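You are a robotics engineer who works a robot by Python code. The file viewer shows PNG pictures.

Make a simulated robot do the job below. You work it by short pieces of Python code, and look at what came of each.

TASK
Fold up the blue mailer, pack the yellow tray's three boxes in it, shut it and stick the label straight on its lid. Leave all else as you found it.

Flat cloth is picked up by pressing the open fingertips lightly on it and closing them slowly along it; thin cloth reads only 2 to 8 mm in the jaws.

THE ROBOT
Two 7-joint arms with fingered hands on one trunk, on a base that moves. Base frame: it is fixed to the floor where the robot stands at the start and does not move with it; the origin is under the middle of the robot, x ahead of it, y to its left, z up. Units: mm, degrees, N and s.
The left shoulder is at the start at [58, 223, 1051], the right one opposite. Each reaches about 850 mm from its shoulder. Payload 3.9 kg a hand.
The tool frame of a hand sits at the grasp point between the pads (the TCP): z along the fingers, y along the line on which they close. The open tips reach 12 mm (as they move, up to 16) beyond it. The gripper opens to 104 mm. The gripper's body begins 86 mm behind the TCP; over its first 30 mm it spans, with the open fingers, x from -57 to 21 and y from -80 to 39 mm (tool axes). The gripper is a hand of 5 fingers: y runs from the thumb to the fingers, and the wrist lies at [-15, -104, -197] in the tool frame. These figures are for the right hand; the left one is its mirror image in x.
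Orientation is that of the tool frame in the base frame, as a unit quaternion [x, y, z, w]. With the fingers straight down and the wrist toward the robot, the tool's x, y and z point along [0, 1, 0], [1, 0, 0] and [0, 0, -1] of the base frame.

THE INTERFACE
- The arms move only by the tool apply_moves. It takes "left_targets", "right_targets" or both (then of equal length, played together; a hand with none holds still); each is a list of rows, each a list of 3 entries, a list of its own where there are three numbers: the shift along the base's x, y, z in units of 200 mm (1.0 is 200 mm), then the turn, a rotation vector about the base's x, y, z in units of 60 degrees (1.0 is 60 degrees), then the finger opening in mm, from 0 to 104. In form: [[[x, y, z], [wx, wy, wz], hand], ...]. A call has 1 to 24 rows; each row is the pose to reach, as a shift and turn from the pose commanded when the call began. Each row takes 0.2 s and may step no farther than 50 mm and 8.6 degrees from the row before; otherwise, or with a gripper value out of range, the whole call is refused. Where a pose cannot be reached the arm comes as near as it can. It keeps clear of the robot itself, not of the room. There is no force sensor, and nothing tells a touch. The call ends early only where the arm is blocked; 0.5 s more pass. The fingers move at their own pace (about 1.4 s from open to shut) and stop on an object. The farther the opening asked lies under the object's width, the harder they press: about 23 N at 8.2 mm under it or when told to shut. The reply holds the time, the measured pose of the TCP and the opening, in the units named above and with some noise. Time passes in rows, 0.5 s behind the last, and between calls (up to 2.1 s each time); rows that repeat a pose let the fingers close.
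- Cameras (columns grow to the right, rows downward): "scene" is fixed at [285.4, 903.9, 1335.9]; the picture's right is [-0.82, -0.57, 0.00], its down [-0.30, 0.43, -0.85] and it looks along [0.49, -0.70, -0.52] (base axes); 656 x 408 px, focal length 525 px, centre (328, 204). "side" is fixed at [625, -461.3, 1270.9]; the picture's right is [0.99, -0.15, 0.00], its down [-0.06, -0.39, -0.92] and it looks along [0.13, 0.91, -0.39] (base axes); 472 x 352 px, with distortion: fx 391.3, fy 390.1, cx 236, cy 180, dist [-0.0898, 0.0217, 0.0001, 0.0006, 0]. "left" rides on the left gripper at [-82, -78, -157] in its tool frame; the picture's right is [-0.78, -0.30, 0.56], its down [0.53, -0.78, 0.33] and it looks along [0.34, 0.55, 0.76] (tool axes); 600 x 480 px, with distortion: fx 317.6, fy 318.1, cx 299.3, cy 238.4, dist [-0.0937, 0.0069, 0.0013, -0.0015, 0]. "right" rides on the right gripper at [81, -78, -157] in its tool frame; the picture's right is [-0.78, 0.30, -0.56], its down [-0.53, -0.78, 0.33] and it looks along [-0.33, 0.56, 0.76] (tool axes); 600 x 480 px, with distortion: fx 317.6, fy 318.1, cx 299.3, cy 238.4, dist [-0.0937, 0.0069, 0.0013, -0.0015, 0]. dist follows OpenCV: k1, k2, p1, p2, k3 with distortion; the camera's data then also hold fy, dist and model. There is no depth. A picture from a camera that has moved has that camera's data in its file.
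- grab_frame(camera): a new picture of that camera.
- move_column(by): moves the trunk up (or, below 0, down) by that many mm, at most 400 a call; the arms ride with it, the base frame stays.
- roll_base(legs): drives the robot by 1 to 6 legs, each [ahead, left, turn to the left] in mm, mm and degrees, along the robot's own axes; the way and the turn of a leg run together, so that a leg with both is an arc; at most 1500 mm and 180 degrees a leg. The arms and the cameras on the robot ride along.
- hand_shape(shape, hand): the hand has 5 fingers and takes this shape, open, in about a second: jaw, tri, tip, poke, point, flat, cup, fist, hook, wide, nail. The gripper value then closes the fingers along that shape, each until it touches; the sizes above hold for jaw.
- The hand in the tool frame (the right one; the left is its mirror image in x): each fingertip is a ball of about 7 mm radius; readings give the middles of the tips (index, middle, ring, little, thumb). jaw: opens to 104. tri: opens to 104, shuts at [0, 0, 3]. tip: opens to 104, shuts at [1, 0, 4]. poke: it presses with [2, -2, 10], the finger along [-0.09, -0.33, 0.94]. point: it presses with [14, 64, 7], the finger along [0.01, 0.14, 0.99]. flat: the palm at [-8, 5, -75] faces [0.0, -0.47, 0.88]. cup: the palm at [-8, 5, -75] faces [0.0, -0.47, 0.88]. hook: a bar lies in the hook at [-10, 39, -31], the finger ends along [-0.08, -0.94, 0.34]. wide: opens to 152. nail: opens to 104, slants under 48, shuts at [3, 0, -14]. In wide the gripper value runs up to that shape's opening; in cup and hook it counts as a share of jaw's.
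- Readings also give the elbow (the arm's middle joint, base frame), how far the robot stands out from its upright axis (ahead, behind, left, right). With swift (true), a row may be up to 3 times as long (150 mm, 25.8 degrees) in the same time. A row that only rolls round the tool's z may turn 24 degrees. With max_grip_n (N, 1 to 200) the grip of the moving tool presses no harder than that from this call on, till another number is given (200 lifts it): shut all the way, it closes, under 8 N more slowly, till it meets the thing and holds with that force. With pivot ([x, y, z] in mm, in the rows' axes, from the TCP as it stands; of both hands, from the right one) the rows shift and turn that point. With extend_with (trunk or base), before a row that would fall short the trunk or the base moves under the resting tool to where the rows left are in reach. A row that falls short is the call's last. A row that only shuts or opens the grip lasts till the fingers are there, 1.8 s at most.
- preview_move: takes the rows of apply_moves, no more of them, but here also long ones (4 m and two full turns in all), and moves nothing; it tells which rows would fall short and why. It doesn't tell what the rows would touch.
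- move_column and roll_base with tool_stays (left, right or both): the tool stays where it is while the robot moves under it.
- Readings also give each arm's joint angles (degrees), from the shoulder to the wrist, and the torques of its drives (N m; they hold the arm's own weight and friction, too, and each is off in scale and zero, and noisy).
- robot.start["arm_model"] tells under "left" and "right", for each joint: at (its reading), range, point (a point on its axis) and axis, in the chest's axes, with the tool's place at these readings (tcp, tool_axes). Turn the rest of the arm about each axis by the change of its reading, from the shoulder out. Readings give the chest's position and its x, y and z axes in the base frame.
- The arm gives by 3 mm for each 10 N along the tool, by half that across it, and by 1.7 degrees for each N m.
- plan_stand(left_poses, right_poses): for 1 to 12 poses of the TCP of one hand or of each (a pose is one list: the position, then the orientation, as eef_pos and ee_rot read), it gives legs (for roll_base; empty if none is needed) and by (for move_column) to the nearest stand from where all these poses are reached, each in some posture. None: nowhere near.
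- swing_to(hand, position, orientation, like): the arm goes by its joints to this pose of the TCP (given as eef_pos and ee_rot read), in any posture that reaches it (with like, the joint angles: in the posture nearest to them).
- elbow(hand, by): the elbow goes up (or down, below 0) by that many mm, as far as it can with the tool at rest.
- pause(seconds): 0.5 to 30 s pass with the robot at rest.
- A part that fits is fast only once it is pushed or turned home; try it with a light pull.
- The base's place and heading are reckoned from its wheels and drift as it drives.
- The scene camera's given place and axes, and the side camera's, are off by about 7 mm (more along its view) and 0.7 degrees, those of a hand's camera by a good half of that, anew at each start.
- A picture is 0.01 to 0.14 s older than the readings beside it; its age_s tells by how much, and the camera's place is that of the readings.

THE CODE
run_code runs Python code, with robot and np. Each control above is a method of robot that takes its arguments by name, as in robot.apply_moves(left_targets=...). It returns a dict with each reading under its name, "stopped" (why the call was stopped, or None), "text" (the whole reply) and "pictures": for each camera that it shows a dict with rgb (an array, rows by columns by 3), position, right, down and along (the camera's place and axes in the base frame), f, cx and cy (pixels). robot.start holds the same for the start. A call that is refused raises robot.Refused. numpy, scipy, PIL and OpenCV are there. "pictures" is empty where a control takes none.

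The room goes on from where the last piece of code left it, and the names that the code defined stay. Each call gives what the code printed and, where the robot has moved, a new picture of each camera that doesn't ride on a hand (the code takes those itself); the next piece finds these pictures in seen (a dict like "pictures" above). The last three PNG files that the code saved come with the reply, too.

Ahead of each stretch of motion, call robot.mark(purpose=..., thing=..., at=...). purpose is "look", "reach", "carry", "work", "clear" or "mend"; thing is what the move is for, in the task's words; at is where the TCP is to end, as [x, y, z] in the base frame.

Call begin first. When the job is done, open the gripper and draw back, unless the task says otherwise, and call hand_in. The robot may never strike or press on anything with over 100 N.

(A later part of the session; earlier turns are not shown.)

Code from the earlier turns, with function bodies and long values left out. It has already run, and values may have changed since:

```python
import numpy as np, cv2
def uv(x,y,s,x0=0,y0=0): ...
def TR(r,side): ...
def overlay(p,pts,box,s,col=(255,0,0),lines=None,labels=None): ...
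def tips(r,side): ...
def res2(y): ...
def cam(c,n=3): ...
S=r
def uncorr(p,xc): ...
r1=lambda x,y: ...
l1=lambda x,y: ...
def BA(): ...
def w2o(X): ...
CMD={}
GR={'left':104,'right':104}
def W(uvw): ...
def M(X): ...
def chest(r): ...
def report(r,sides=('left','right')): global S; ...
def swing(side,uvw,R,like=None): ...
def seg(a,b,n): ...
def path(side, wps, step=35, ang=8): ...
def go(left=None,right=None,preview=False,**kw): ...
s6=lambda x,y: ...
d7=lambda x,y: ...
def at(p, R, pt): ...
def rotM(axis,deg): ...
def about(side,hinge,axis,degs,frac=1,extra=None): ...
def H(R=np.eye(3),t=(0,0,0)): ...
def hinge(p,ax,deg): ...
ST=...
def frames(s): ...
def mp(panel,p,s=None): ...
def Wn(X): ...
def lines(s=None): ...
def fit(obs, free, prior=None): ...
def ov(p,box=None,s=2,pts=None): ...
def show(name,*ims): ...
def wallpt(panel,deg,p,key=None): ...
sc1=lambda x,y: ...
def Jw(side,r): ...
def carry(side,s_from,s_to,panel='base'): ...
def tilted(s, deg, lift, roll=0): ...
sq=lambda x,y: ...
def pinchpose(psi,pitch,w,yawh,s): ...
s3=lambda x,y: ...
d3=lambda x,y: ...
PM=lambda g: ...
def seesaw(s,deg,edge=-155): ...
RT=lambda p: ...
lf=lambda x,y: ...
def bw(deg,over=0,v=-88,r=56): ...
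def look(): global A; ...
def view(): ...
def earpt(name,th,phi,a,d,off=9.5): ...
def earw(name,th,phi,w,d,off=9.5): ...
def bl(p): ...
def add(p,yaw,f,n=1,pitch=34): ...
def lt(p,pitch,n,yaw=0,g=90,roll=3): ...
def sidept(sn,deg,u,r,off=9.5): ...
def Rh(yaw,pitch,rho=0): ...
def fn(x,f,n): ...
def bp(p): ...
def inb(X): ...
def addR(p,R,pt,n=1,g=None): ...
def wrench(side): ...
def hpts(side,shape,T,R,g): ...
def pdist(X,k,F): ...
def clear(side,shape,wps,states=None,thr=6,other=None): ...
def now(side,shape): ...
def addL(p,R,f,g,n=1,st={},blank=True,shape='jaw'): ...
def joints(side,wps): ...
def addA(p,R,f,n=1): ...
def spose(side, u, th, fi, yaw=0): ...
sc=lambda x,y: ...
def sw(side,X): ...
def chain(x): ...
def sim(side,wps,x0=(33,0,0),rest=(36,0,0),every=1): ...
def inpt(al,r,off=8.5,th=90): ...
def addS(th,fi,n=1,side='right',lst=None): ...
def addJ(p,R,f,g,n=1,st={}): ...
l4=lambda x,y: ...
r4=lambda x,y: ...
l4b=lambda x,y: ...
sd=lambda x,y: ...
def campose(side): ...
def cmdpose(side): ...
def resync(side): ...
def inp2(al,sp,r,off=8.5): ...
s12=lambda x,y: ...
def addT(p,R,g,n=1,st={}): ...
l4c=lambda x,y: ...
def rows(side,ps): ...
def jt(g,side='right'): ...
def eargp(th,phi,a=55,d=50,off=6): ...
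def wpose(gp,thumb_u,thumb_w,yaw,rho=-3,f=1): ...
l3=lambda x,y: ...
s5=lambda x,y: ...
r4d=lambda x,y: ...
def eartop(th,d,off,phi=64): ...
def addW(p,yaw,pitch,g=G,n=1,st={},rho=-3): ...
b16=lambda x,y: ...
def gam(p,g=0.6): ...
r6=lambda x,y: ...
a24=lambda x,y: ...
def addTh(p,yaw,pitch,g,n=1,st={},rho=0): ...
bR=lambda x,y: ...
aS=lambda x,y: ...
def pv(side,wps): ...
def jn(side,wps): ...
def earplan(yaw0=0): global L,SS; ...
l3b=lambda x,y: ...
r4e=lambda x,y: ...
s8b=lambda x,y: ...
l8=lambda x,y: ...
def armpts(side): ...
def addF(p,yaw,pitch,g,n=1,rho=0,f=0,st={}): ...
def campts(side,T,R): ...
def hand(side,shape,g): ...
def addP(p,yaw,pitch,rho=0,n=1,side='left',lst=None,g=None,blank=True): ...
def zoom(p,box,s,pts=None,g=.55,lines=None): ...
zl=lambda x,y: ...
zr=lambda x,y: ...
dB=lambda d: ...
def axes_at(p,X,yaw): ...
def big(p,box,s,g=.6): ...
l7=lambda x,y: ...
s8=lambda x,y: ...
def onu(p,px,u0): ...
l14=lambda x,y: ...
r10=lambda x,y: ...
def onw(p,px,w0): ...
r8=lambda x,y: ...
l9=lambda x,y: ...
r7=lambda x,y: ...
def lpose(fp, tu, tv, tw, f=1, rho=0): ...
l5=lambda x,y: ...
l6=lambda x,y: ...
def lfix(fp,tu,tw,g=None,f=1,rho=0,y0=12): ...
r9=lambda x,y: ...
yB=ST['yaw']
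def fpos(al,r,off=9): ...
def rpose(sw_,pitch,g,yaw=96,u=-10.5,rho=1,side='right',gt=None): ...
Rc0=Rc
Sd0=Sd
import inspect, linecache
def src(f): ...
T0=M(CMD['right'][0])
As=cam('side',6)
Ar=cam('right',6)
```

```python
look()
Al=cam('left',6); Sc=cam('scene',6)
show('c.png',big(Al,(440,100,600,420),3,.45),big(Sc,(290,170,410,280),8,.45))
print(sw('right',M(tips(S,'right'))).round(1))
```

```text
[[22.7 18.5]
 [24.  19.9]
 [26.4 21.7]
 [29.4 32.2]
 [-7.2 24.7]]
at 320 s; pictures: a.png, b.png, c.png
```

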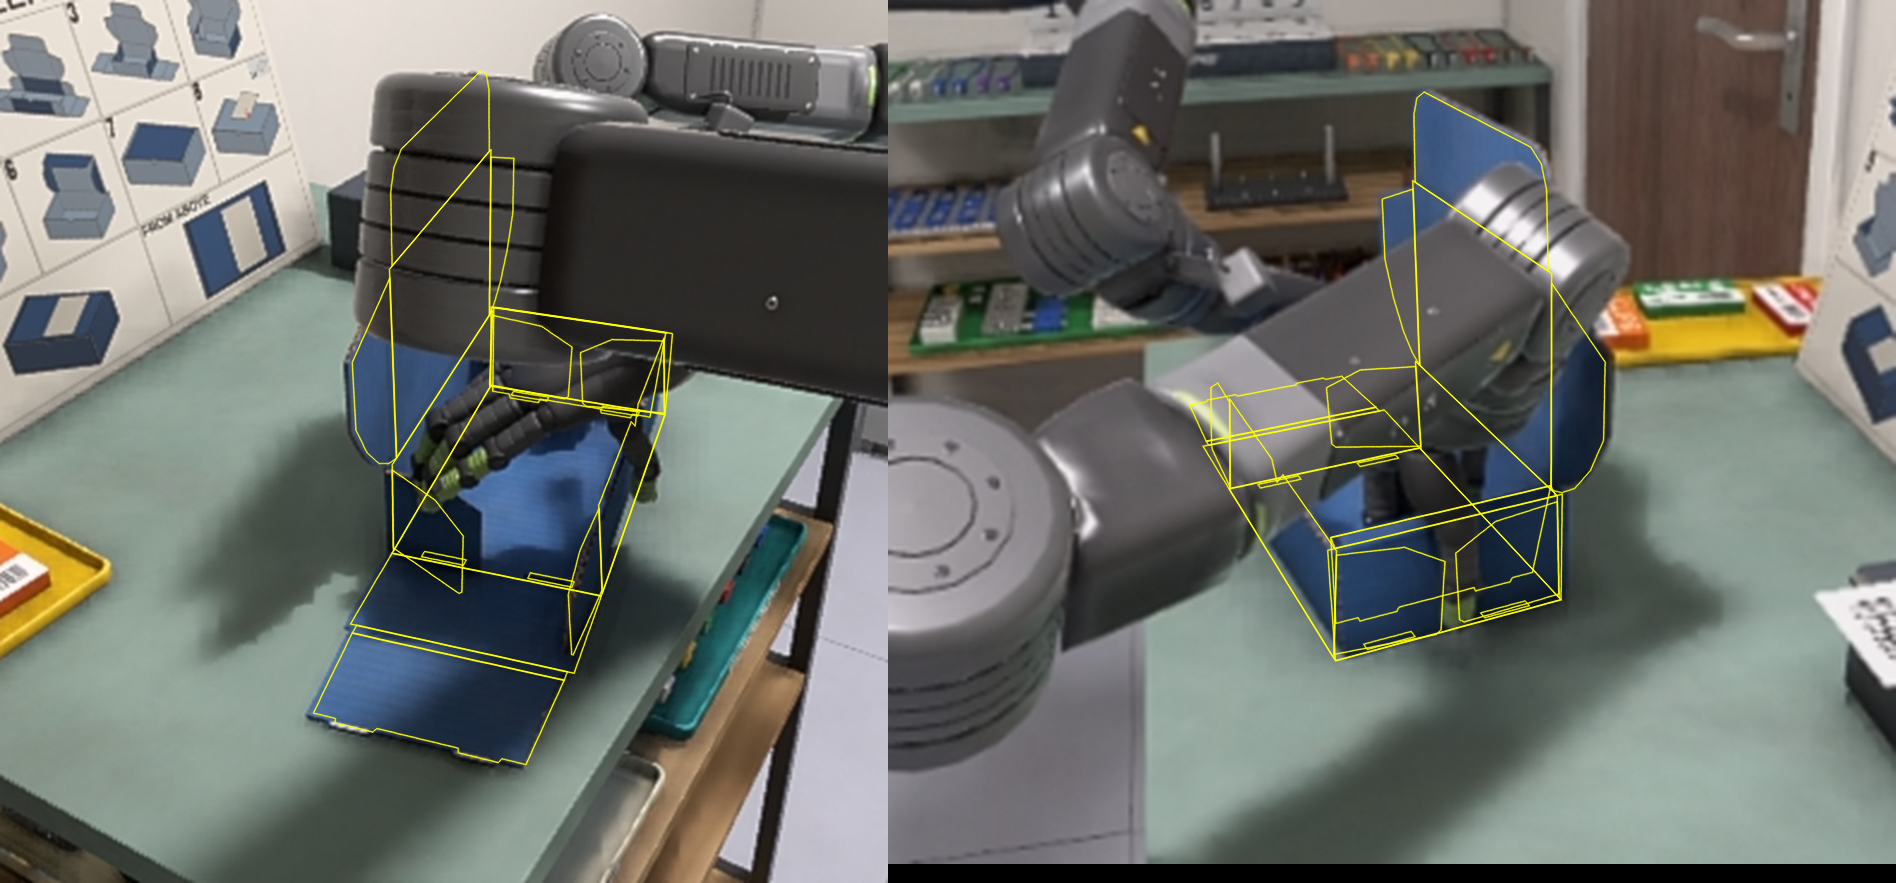

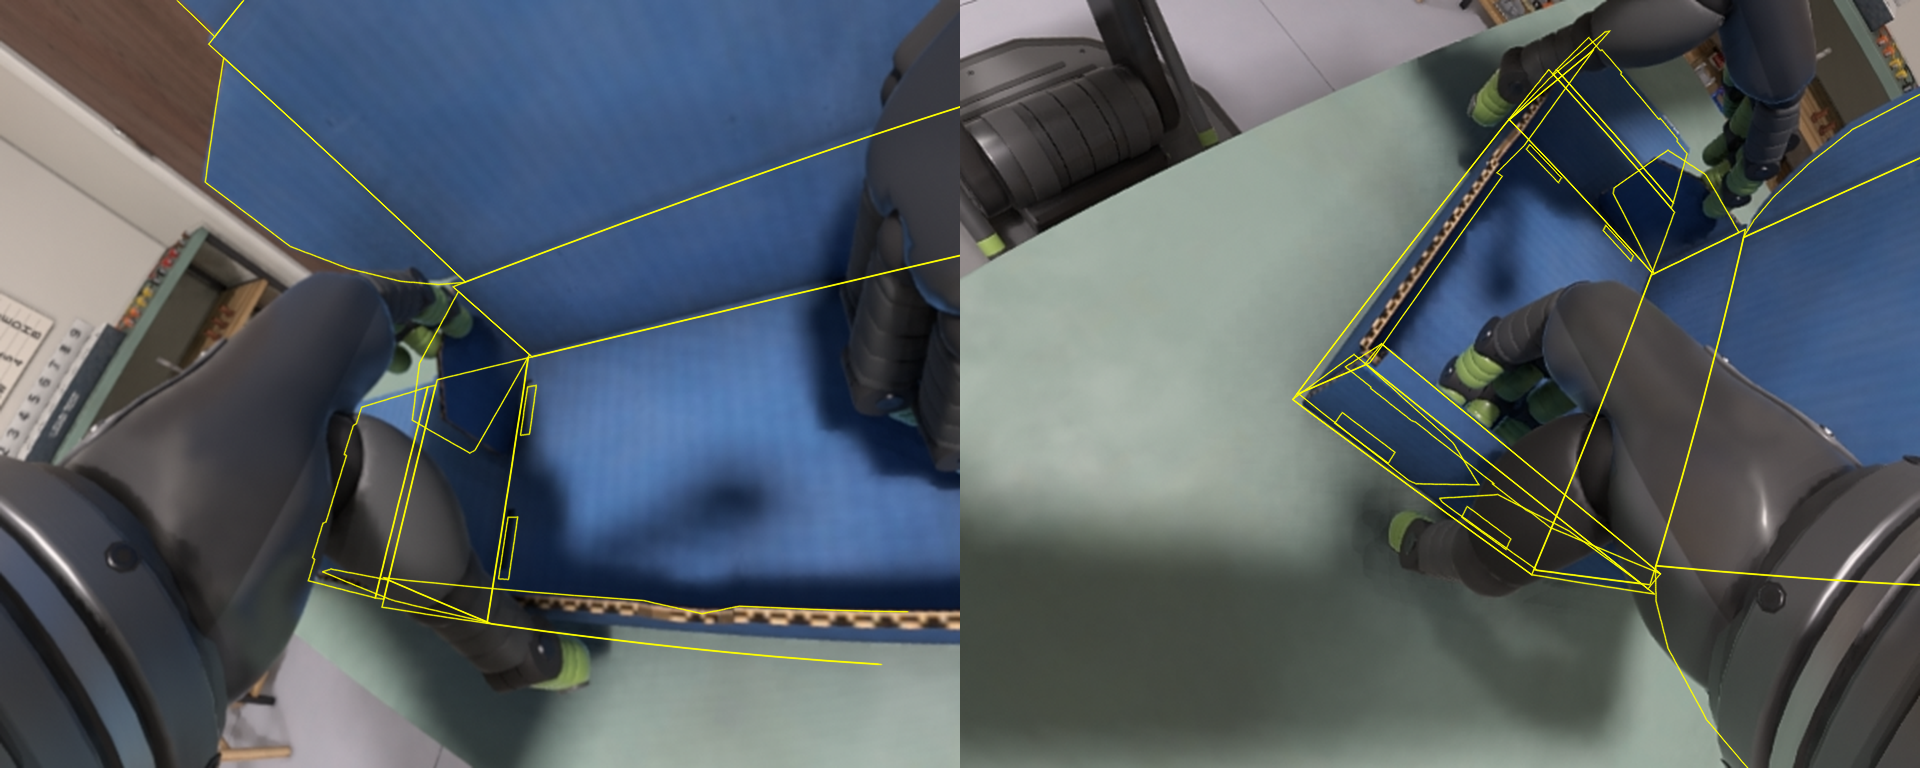

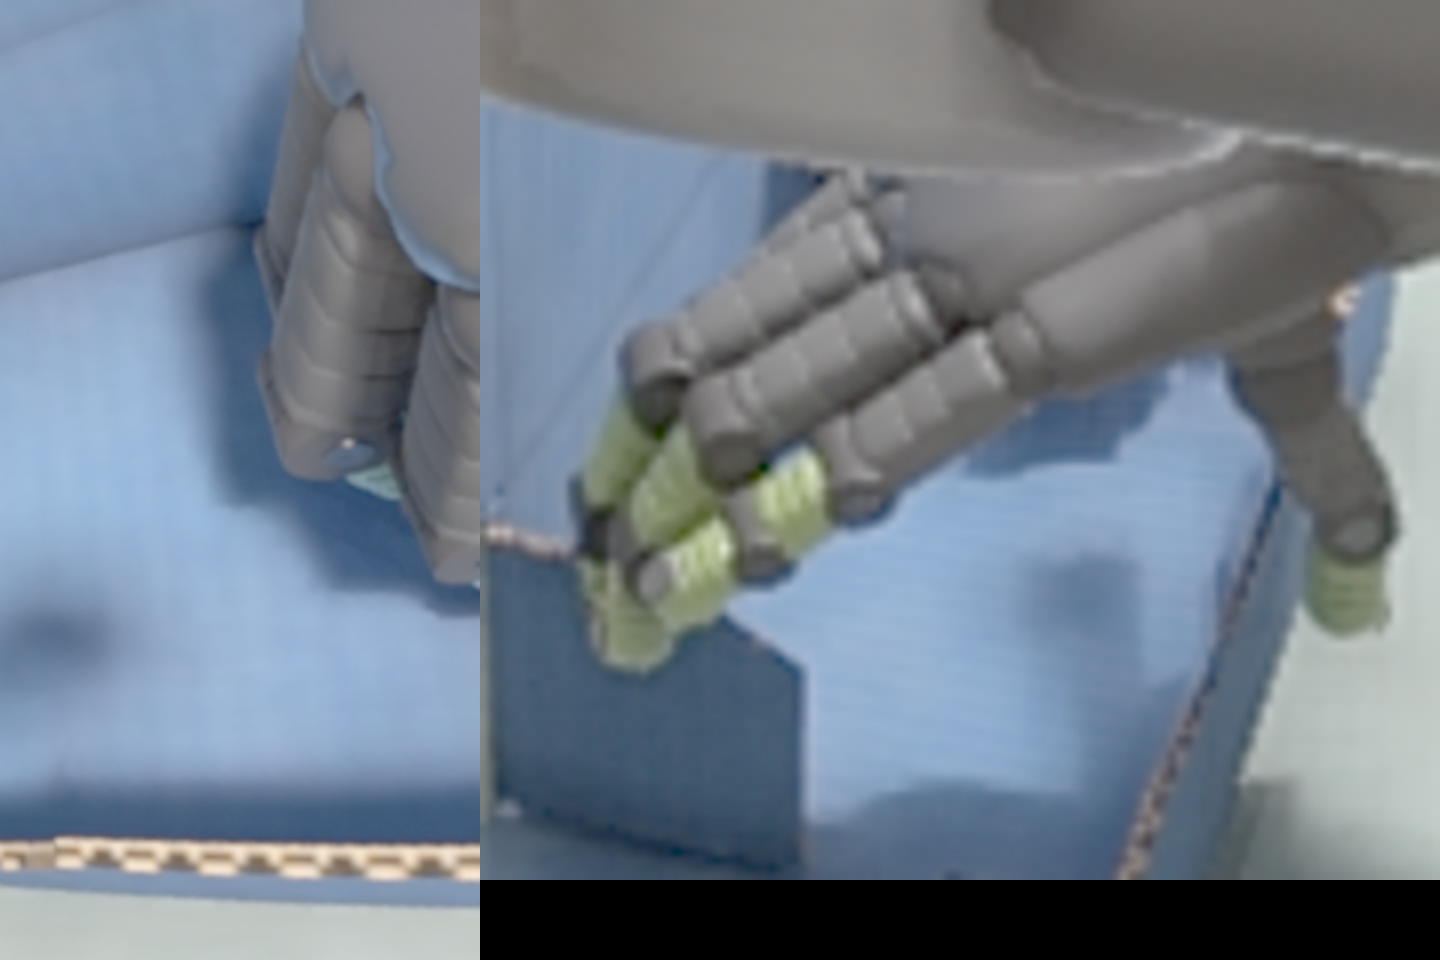

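```python
Ar=cam('right',10)
print(inb(M(Ar['position'])))
# refit the box on the right wall's front corners and the side camera
c_top=uv(1297-990,378,5,190,150); c_bot=uv(1113-990,510,5,190,150)
print(c_top,c_bot)
obs=[(Ar,c_top,'outR',(-68,-176,-2)),(Ar,c_bot,'outR',(-68,-107.5,-2))]
fit(obs,['u','v'])
Ls=[]
for al in (180,170,160):
    s=dict(ST,spR=80,inR=al-80); Ls.append([W(mp('inR',(-64,-183,-1),s)),W(mp('inR',(-60,-248,-1),s))])
show('c.png',zoom(Ar,(235,195,285,245),18,g=.5),zoom(Ar,(235,195,285,245),18,g=.5,lines=Ls))
```

```text
[[ -84.61 -164.7   195.77]]
(251.0, 225.2) (214.2, 251.6)
{'u': -9.6, 'v': -31.2} res [[1.2, -0.1], [-1.9, 0.2]]
at 320 s; pictures: c.png
```

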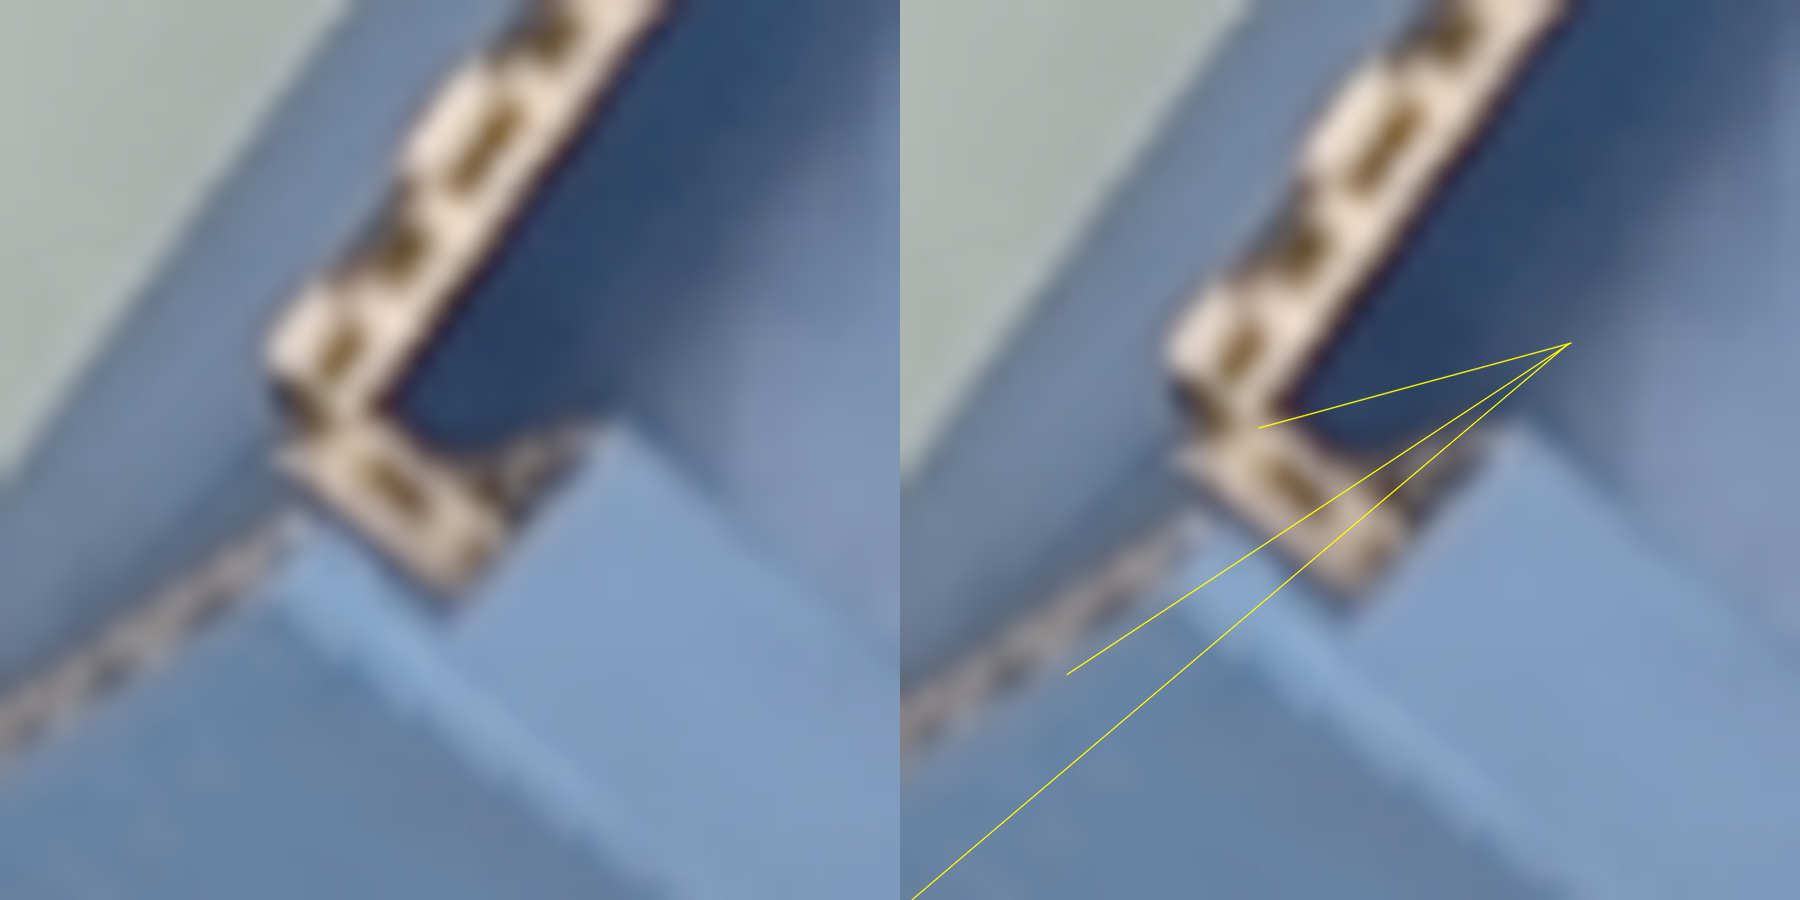

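```python
ks=sorted([k for k in linecache.cache if k.startswith('code')],key=lambda k:int(k[4:]))
print(ks[-16:])
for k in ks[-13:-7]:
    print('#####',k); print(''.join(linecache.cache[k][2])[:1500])
Al=cam('left',10)
show('c.png',zoom(Al,(280,200,380,390),5,g=.35),ov(dict(Al,rgb=gam(Al,.35)),(280,200,380,390),s=5))
```

```text
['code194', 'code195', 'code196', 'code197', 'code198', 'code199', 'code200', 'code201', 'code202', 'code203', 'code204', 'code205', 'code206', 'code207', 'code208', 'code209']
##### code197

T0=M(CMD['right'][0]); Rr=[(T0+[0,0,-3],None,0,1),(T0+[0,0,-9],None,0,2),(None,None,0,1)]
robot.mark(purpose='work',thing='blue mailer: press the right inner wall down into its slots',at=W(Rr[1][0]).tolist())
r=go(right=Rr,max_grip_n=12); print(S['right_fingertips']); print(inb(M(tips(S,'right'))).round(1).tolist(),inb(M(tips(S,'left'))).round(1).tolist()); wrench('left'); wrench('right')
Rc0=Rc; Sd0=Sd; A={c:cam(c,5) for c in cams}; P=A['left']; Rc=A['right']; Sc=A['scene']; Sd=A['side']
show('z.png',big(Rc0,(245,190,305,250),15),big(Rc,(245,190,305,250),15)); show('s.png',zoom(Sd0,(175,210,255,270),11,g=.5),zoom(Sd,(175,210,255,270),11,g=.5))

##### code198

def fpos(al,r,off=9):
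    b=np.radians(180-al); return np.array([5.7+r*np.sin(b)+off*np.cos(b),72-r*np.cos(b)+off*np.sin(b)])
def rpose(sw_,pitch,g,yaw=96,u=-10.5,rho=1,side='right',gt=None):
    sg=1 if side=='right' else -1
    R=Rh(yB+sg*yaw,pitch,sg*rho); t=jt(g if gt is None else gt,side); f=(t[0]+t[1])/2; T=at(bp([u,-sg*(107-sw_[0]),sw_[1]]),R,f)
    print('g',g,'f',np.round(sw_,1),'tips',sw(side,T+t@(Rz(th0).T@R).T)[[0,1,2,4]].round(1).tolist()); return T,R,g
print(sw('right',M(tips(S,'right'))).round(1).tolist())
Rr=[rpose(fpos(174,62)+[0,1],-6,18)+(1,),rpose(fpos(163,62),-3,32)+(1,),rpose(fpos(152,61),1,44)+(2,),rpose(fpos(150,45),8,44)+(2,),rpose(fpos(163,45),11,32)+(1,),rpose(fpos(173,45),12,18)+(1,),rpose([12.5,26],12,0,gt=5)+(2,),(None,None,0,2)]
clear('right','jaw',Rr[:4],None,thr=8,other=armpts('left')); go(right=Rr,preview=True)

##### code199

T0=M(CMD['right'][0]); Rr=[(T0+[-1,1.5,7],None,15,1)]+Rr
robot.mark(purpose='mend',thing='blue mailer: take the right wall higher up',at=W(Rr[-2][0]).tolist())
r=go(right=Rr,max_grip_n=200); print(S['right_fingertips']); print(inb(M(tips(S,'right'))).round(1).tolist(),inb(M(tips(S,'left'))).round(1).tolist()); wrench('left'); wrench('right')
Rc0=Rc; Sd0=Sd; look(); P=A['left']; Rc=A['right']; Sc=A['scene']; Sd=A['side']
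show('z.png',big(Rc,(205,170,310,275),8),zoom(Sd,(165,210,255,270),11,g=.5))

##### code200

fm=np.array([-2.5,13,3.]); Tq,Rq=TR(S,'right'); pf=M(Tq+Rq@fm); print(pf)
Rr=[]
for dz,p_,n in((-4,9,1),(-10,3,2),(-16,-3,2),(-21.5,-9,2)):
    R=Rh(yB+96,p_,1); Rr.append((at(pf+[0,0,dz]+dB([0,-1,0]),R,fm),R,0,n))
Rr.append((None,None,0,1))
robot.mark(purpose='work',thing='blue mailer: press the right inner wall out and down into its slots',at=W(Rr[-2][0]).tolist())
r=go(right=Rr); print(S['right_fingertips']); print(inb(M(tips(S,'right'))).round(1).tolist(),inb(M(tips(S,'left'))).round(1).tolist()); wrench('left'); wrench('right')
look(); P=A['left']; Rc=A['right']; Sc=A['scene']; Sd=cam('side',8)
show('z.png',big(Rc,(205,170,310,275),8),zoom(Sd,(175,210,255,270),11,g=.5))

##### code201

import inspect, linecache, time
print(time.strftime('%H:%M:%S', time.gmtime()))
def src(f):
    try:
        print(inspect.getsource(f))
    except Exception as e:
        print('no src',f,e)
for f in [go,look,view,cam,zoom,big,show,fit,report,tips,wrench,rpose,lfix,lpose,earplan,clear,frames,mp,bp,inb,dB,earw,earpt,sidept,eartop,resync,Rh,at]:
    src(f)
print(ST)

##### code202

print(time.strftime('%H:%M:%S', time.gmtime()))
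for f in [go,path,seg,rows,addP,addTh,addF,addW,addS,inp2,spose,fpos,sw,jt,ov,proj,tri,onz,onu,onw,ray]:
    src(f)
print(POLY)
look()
at 320 s; pictures: c.png
```

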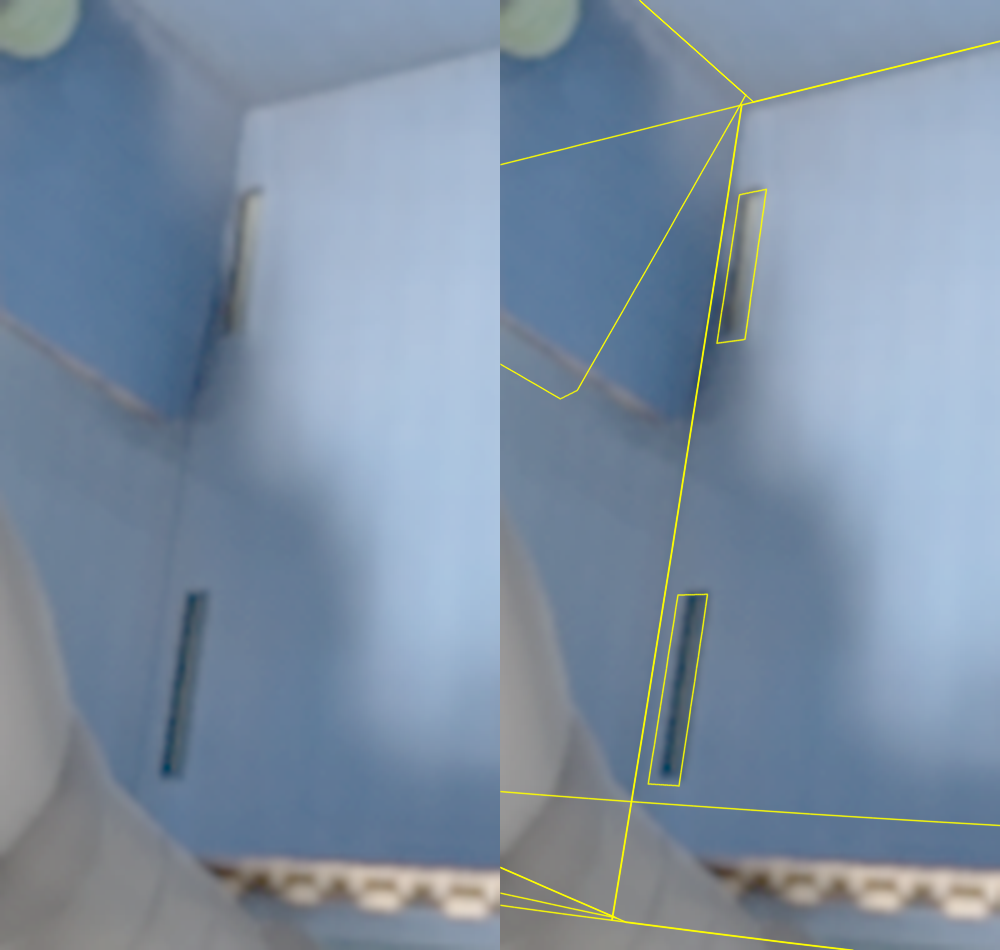

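```python
print(yB, sw('right',np.array([[0.2,-137,23.4]])).round(1), sw('right',M(CMD['right'][0])).round(1))
Rr=[rpose(fpos(160,47),2,36)+(2,),rpose(fpos(165,45),10,30)+(1,),rpose(fpos(174,45),12,18)+(1,),rpose([12.0,27],12,0,gt=5)+(2,),(None,None,0,2)]
go(right=Rr,preview=True)
```

```text
12.363318505605095 [[ 1.6 24.4]] [[ 2.  23.8]]
g 36 f [30.2 30.9] tips [[29.3, 32.2], [31.1, 31.6], [33.7, 35.3], [-20.8, 31.3]]
g 30 f [26.  30.9] tips [[25.1, 32.2], [27.0, 31.6], [29.0, 35.4], [-18.5, 25.2]]
g 18 f [19.4 28.2] tips [[18.4, 29.4], [20.3, 29.0], [22.1, 32.8], [-13.2, 23.4]]
g 0 f [12. 27.] tips [[11.1, 28.2], [12.9, 27.8], [14.7, 31.7], [-7.9, 24.9]]
8 rows: every row is in reach
right fingertips at the last pose, as now bent (base frame): [[664.0, 209.0, 852.0], [679.0, 216.0, 852.0], [694.0, 223.0, 855.0], [709.0, 227.0, 868.0], [690.0, 164.0, 843.0]]
at 320 s; pictures: scene, side
```

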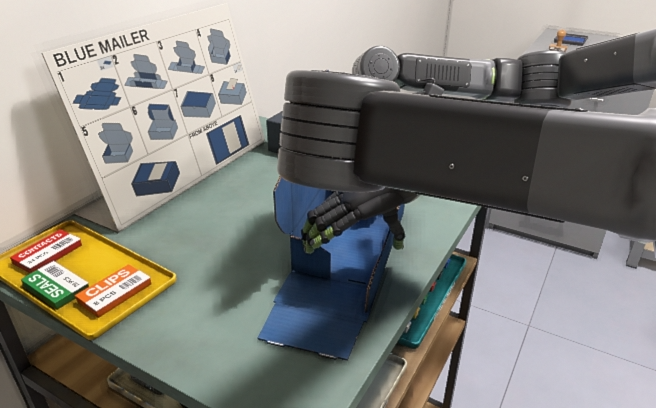

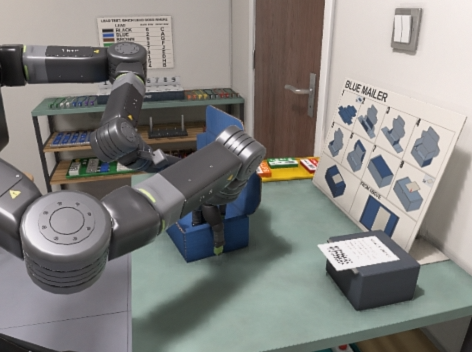

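```python
robot.mark(purpose='mend',thing='blue mailer: press the right inner wall out against the ears',at=W(Rr[-2][0]).tolist())
r=go(right=Rr); print(S['right_fingertips']); print(sw('right',M(tips(S,'right'))).round(1).tolist()); wrench('left'); wrench('right')
Rc0=cam('right',8); Sd0=cam('side',8)
fm=np.array([-2.5,13,3.]); Tq,Rq=TR(S,'right'); pf=M(Tq+Rq@fm); print(pf)
Rr=[]
for dz,p_,n in((-4,9,1),(-10,3,2),(-17,-3,2),(-23.5,-9,2)):
    R=Rh(yB+96,p_,1); Rr.append((at(pf+[0,0,dz]+dB([0,-1,0]),R,fm),R,0,n))
Rr.append((None,None,0,1))
robot.mark(purpose='work',thing='blue mailer: press the right inner wall down into its slots',at=W(Rr[-2][0]).tolist())
r=go(right=Rr); print(S['right_fingertips']); print(sw('right',M(tips(S,'right'))).round(1).tolist()); wrench('left'); wrench('right')
Rc=cam('right',8); Sd=cam('side',8)
show('z.png',big(Rc0,(235,190,305,250),13,.5),big(Rc,(235,190,305,250),13,.5)); show('s.png',big(Sd0,(170,205,255,275),11,.5),big(Sd,(170,205,255,275),11,.5))
```

```text
left tcp [-46.91  37.72  47.41] err [-1.43  0.01  0.08] 0.3deg g 125.7 q [  90.    7. -111.  105.   52. -107.  140.] tq [16.42, -1.02, 6.14, 0.31, -0.42, -0.45, -0.23]
   tips [[9.9, 75.1, 64.5], [-0.4, 87.7, 62.0], [-10.7, 101.6, 66.4], [-25.7, 109.9, 85.9], [-101.1, -5.3, 38.1]]
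right tcp [   1.84 -136.37   28.01] err [ 0.5   0.3  -0.95] 0.5deg g 9.4 q [ 56.  30. -49.  67. 102. -90. -82.] tq [17.1, 2.97, 5.7, 5.19, 1.03, 0.48, 0.18]
   tips [[-7.4, -128.0, 26.7], [7.8, -122.3, 25.6], [24.4, -117.3, 31.4], [38.3, -113.7, 41.8], [3.0, -143.0, 26.2]]
  >> right joints allow a turn about the tool's z of: [230.0, -100.0]
[[6.0, 10.4, 3.6], [-10.2, 10.7, 4.5], [-27.4, 11.4, -1.6], [-41.6, 12.5, -12.3], [1.0, -6.9, 0.4]]
[[12.0, 27.7], [14.3, 26.6], [15.7, 32.4], [16.2, 42.8], [-4.9, 27.2]]
left rot [-0.04  0.04  0.3 ] M [-0.02  0.02  0.17] F [-9.4  0.2 -0.4]
right rot [-0.29 -0.03  0.41] M [-0.17 -0.02  0.24] F [ 3.6  1.4 -3.2]
[  -0.09 -122.94   27.66]
left tcp [-47.7   36.68  47.71] err [-2.22 -1.02  0.38] 0.3deg g 125.7 q [  90.    7. -111.  105.   52. -107.  140.] tq [17.16, -0.91, 6.29, 0.37, -0.52, -0.53, -0.17]
   tips [[9.1, 74.0, 64.9], [-0.9, 87.7, 62.5], [-11.5, 100.6, 66.7], [-26.6, 108.9, 86.1], [-101.9, -6.3, 38.3]]
right tcp [   2.03 -135.28   23.61] err [ 0.3   1.13 14.4 ] 0.7deg g 10.7 q [ 62.  30. -59.  77.  87. -88. -70.] tq [6.36, 1.84, -0.77, 0.9, -1.29, 1.19, -0.23]
   tips [[-7.5, -129.5, 20.5], [9.2, -124.0, 20.5], [24.3, -115.6, 23.3], [37.7, -109.5, 35.6], [2.9, -144.5, 23.4]]
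  >> right joints allow a turn about the tool's z of: [120.0, -110.0]
[[7.2, 8.9, 1.8], [-10.4, 8.8, 1.7], [-27.4, 11.4, -1.6], [-41.9, 11.0, -14.1], [2.1, -8.9, 1.6]]
[[10.6, 21.5], [12.4, 21.5], [17.3, 24.3], [20.4, 36.6], [-6.3, 24.4]]
left rot [-0.09 -0.06  0.29] M [-0.06 -0.04  0.17] F [-14.4  -6.5  -0.2]
right rot [ 0.37 -0.6   0.22] M [ 0.22 -0.35  0.13] F [ 4.1  0.5 48.6]
at 325 s; pictures: scene, side, z.png, s.png
```

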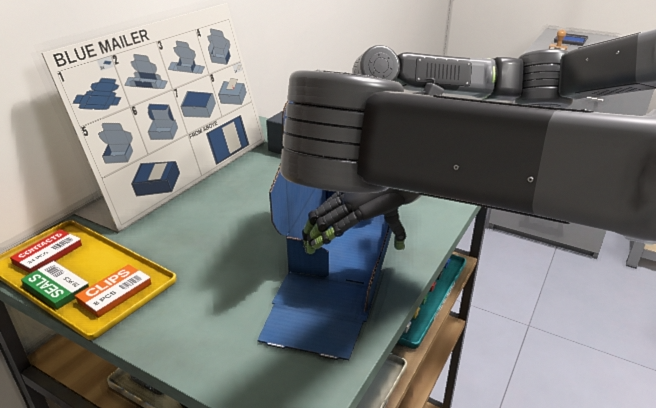

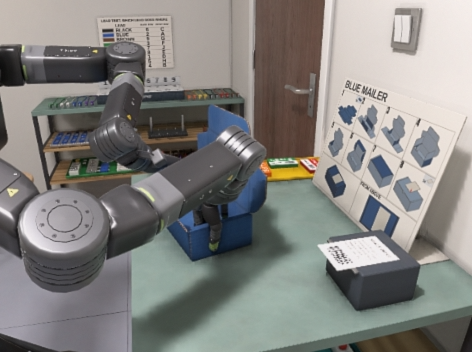

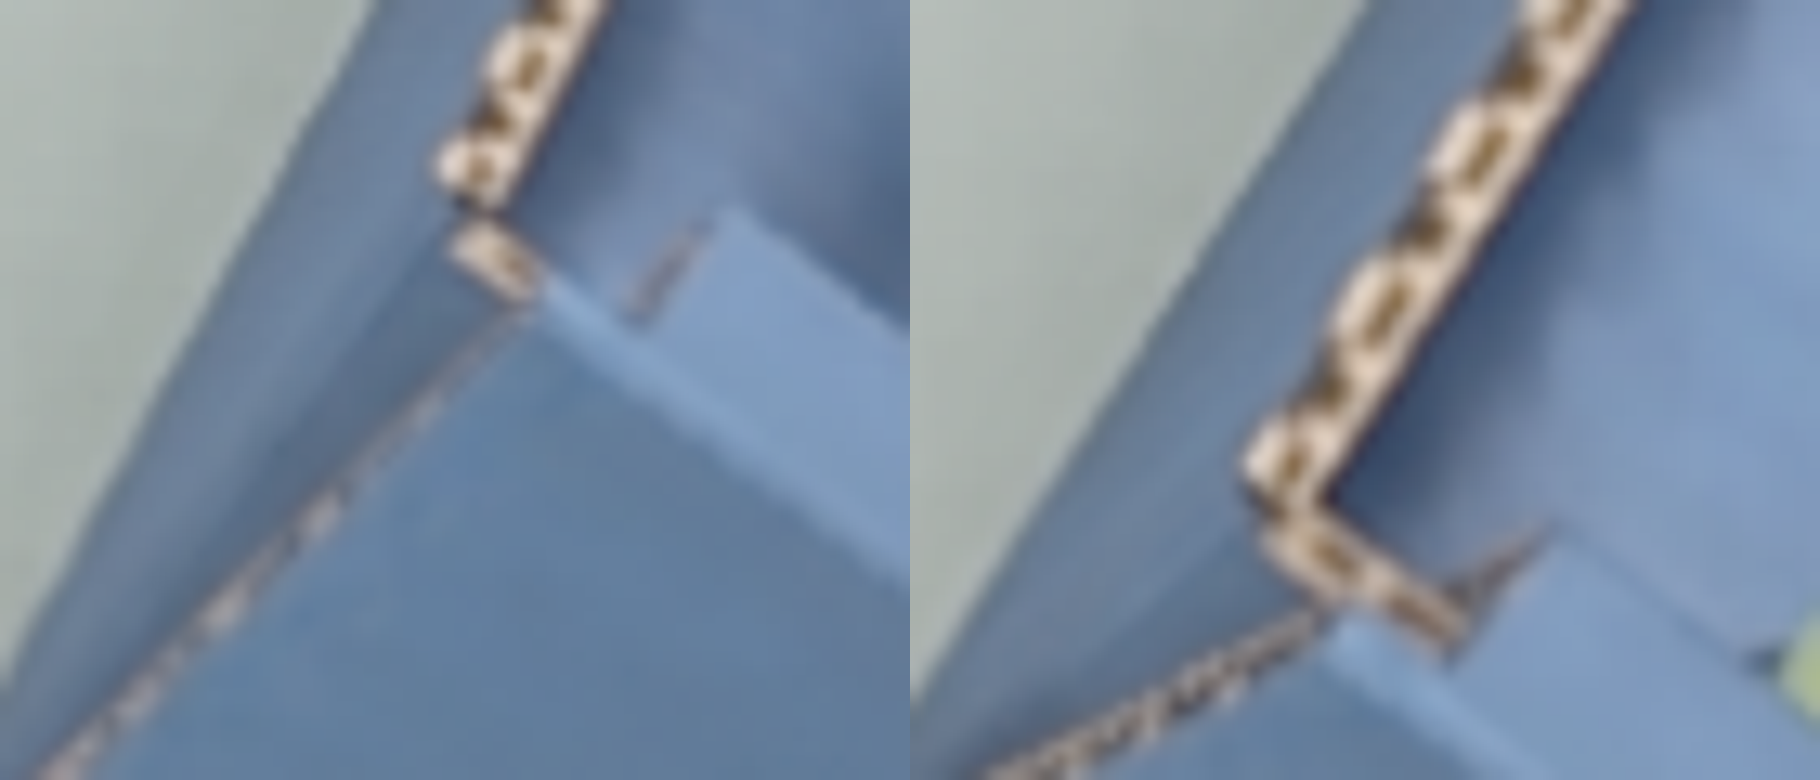

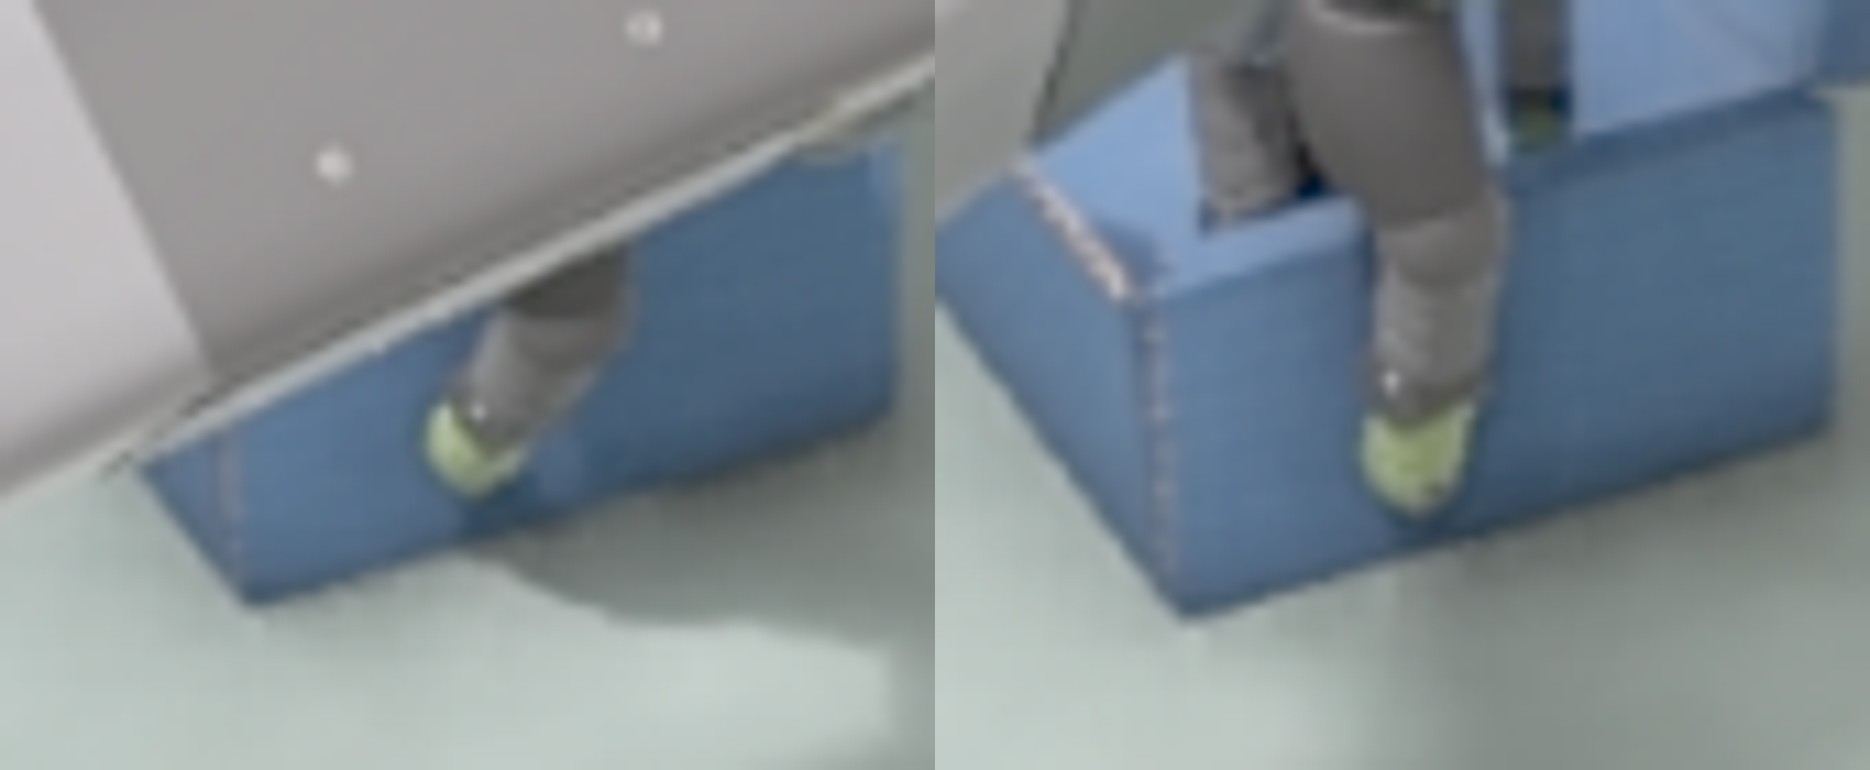

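```python
T0=M(CMD['right'][0]); T1=T0+dB([0,-2.5,0])
robot.mark(purpose='work',thing='blue mailer: press the right inner wall down into its slots',at=W(T1).tolist())
r=go(right=[(T1,None,0,1),(None,None,0,3)]); print(sw('right',M(tips(S,'right'))).round(1).tolist()); wrench('right')
Rc1=cam('right',8); Sd1=cam('side',8)
robot.mark(purpose='clear',thing='right wall of the blue mailer',at=W(T0+[0,0,2]).tolist())
r=go(right=[(None,None,22,1),(T0+[0,0,2],None,36,2)]); print(sw('right',M(tips(S,'right'))).round(1).tolist()); wrench('right')
Rc=cam('right',8); Sd=cam('side',8)
show('z.png',big(Rc1,(235,190,305,250),13,.5),big(Rc,(235,180,305,240),13,.5)); show('s.png',big(Sd1,(170,205,255,275),11,.5),big(Sd,(170,205,255,275),11,.5))
```

```text
left tcp [-47.66  37.18  47.91] err [-2.18 -0.52  0.58] 0.3deg g 125.9 q [  90.    7. -111.  105.   52. -107.  140.] tq [17.07, -0.36, 6.3, -0.04, -0.54, -0.48, -0.24]
   tips [[9.6, 73.0, 64.5], [-1.8, 88.8, 63.9], [-11.5, 101.1, 66.9], [-26.6, 109.4, 86.3], [-101.8, -5.8, 38.5]]
right tcp [   2.09 -135.79   23.61] err [-0.18  3.07 14.4 ] 0.8deg g 10.8 q [ 62.  30. -59.  77.  88. -88. -70.] tq [5.28, 4.58, -0.76, 1.11, -1.81, 0.6, -0.24]
   tips [[-7.5, -130.0, 20.5], [9.2, -124.5, 20.5], [24.4, -116.1, 23.3], [37.7, -110.0, 35.7], [3.6, -145.6, 23.7]]
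  >> right joints allow a turn about the tool's z of: [120.0, -110.0]
[[10.0, 21.5], [11.9, 21.5], [16.8, 24.3], [19.9, 36.7], [-7.6, 24.7]]
right rot [ 0.48 -0.58  0.34] M [ 0.28 -0.34  0.2 ] F [ 1.  13.3 47.6]
left tcp [-46.56  37.18  47.81] err [-1.07 -0.52  0.48] 0.3deg g 124.6 q [  90.    7. -111.  105.   52. -107.  140.] tq [16.72, -0.59, 6.05, -0.02, -0.34, -0.48, -0.15]
   tips [[9.6, 74.1, 63.3], [0.1, 89.5, 62.4], [-10.2, 101.0, 66.7], [-25.2, 109.4, 86.1], [-100.8, -5.8, 38.6]]
right tcp [   2.45 -136.32   16.51] err [0.72 0.09 5.3 ] 0.4deg g 38.5 q [ 61.  30. -59.  76.  87. -88. -70.] tq [11.6, 0.4, 3.44, 3.68, 0.23, 0.57, 0.07]
   tips [[-11.8, -111.1, 9.1], [4.2, -108.5, 8.5], [20.7, -104.5, 12.4], [32.9, -94.7, 23.5], [10.7, -161.1, 17.1]]
  >> right joints allow a turn about the tool's z of: [120.0, -110.0]
[[29.5, 10.1], [28.6, 9.5], [28.9, 13.4], [36.0, 24.5], [-24.2, 18.1]]
right rot [ 0.22 -0.27  0.2 ] M [ 0.13 -0.16  0.12] F [ 5.4 -2.  18.2]
at 328 s; pictures: scene, side, z.png, s.png
```

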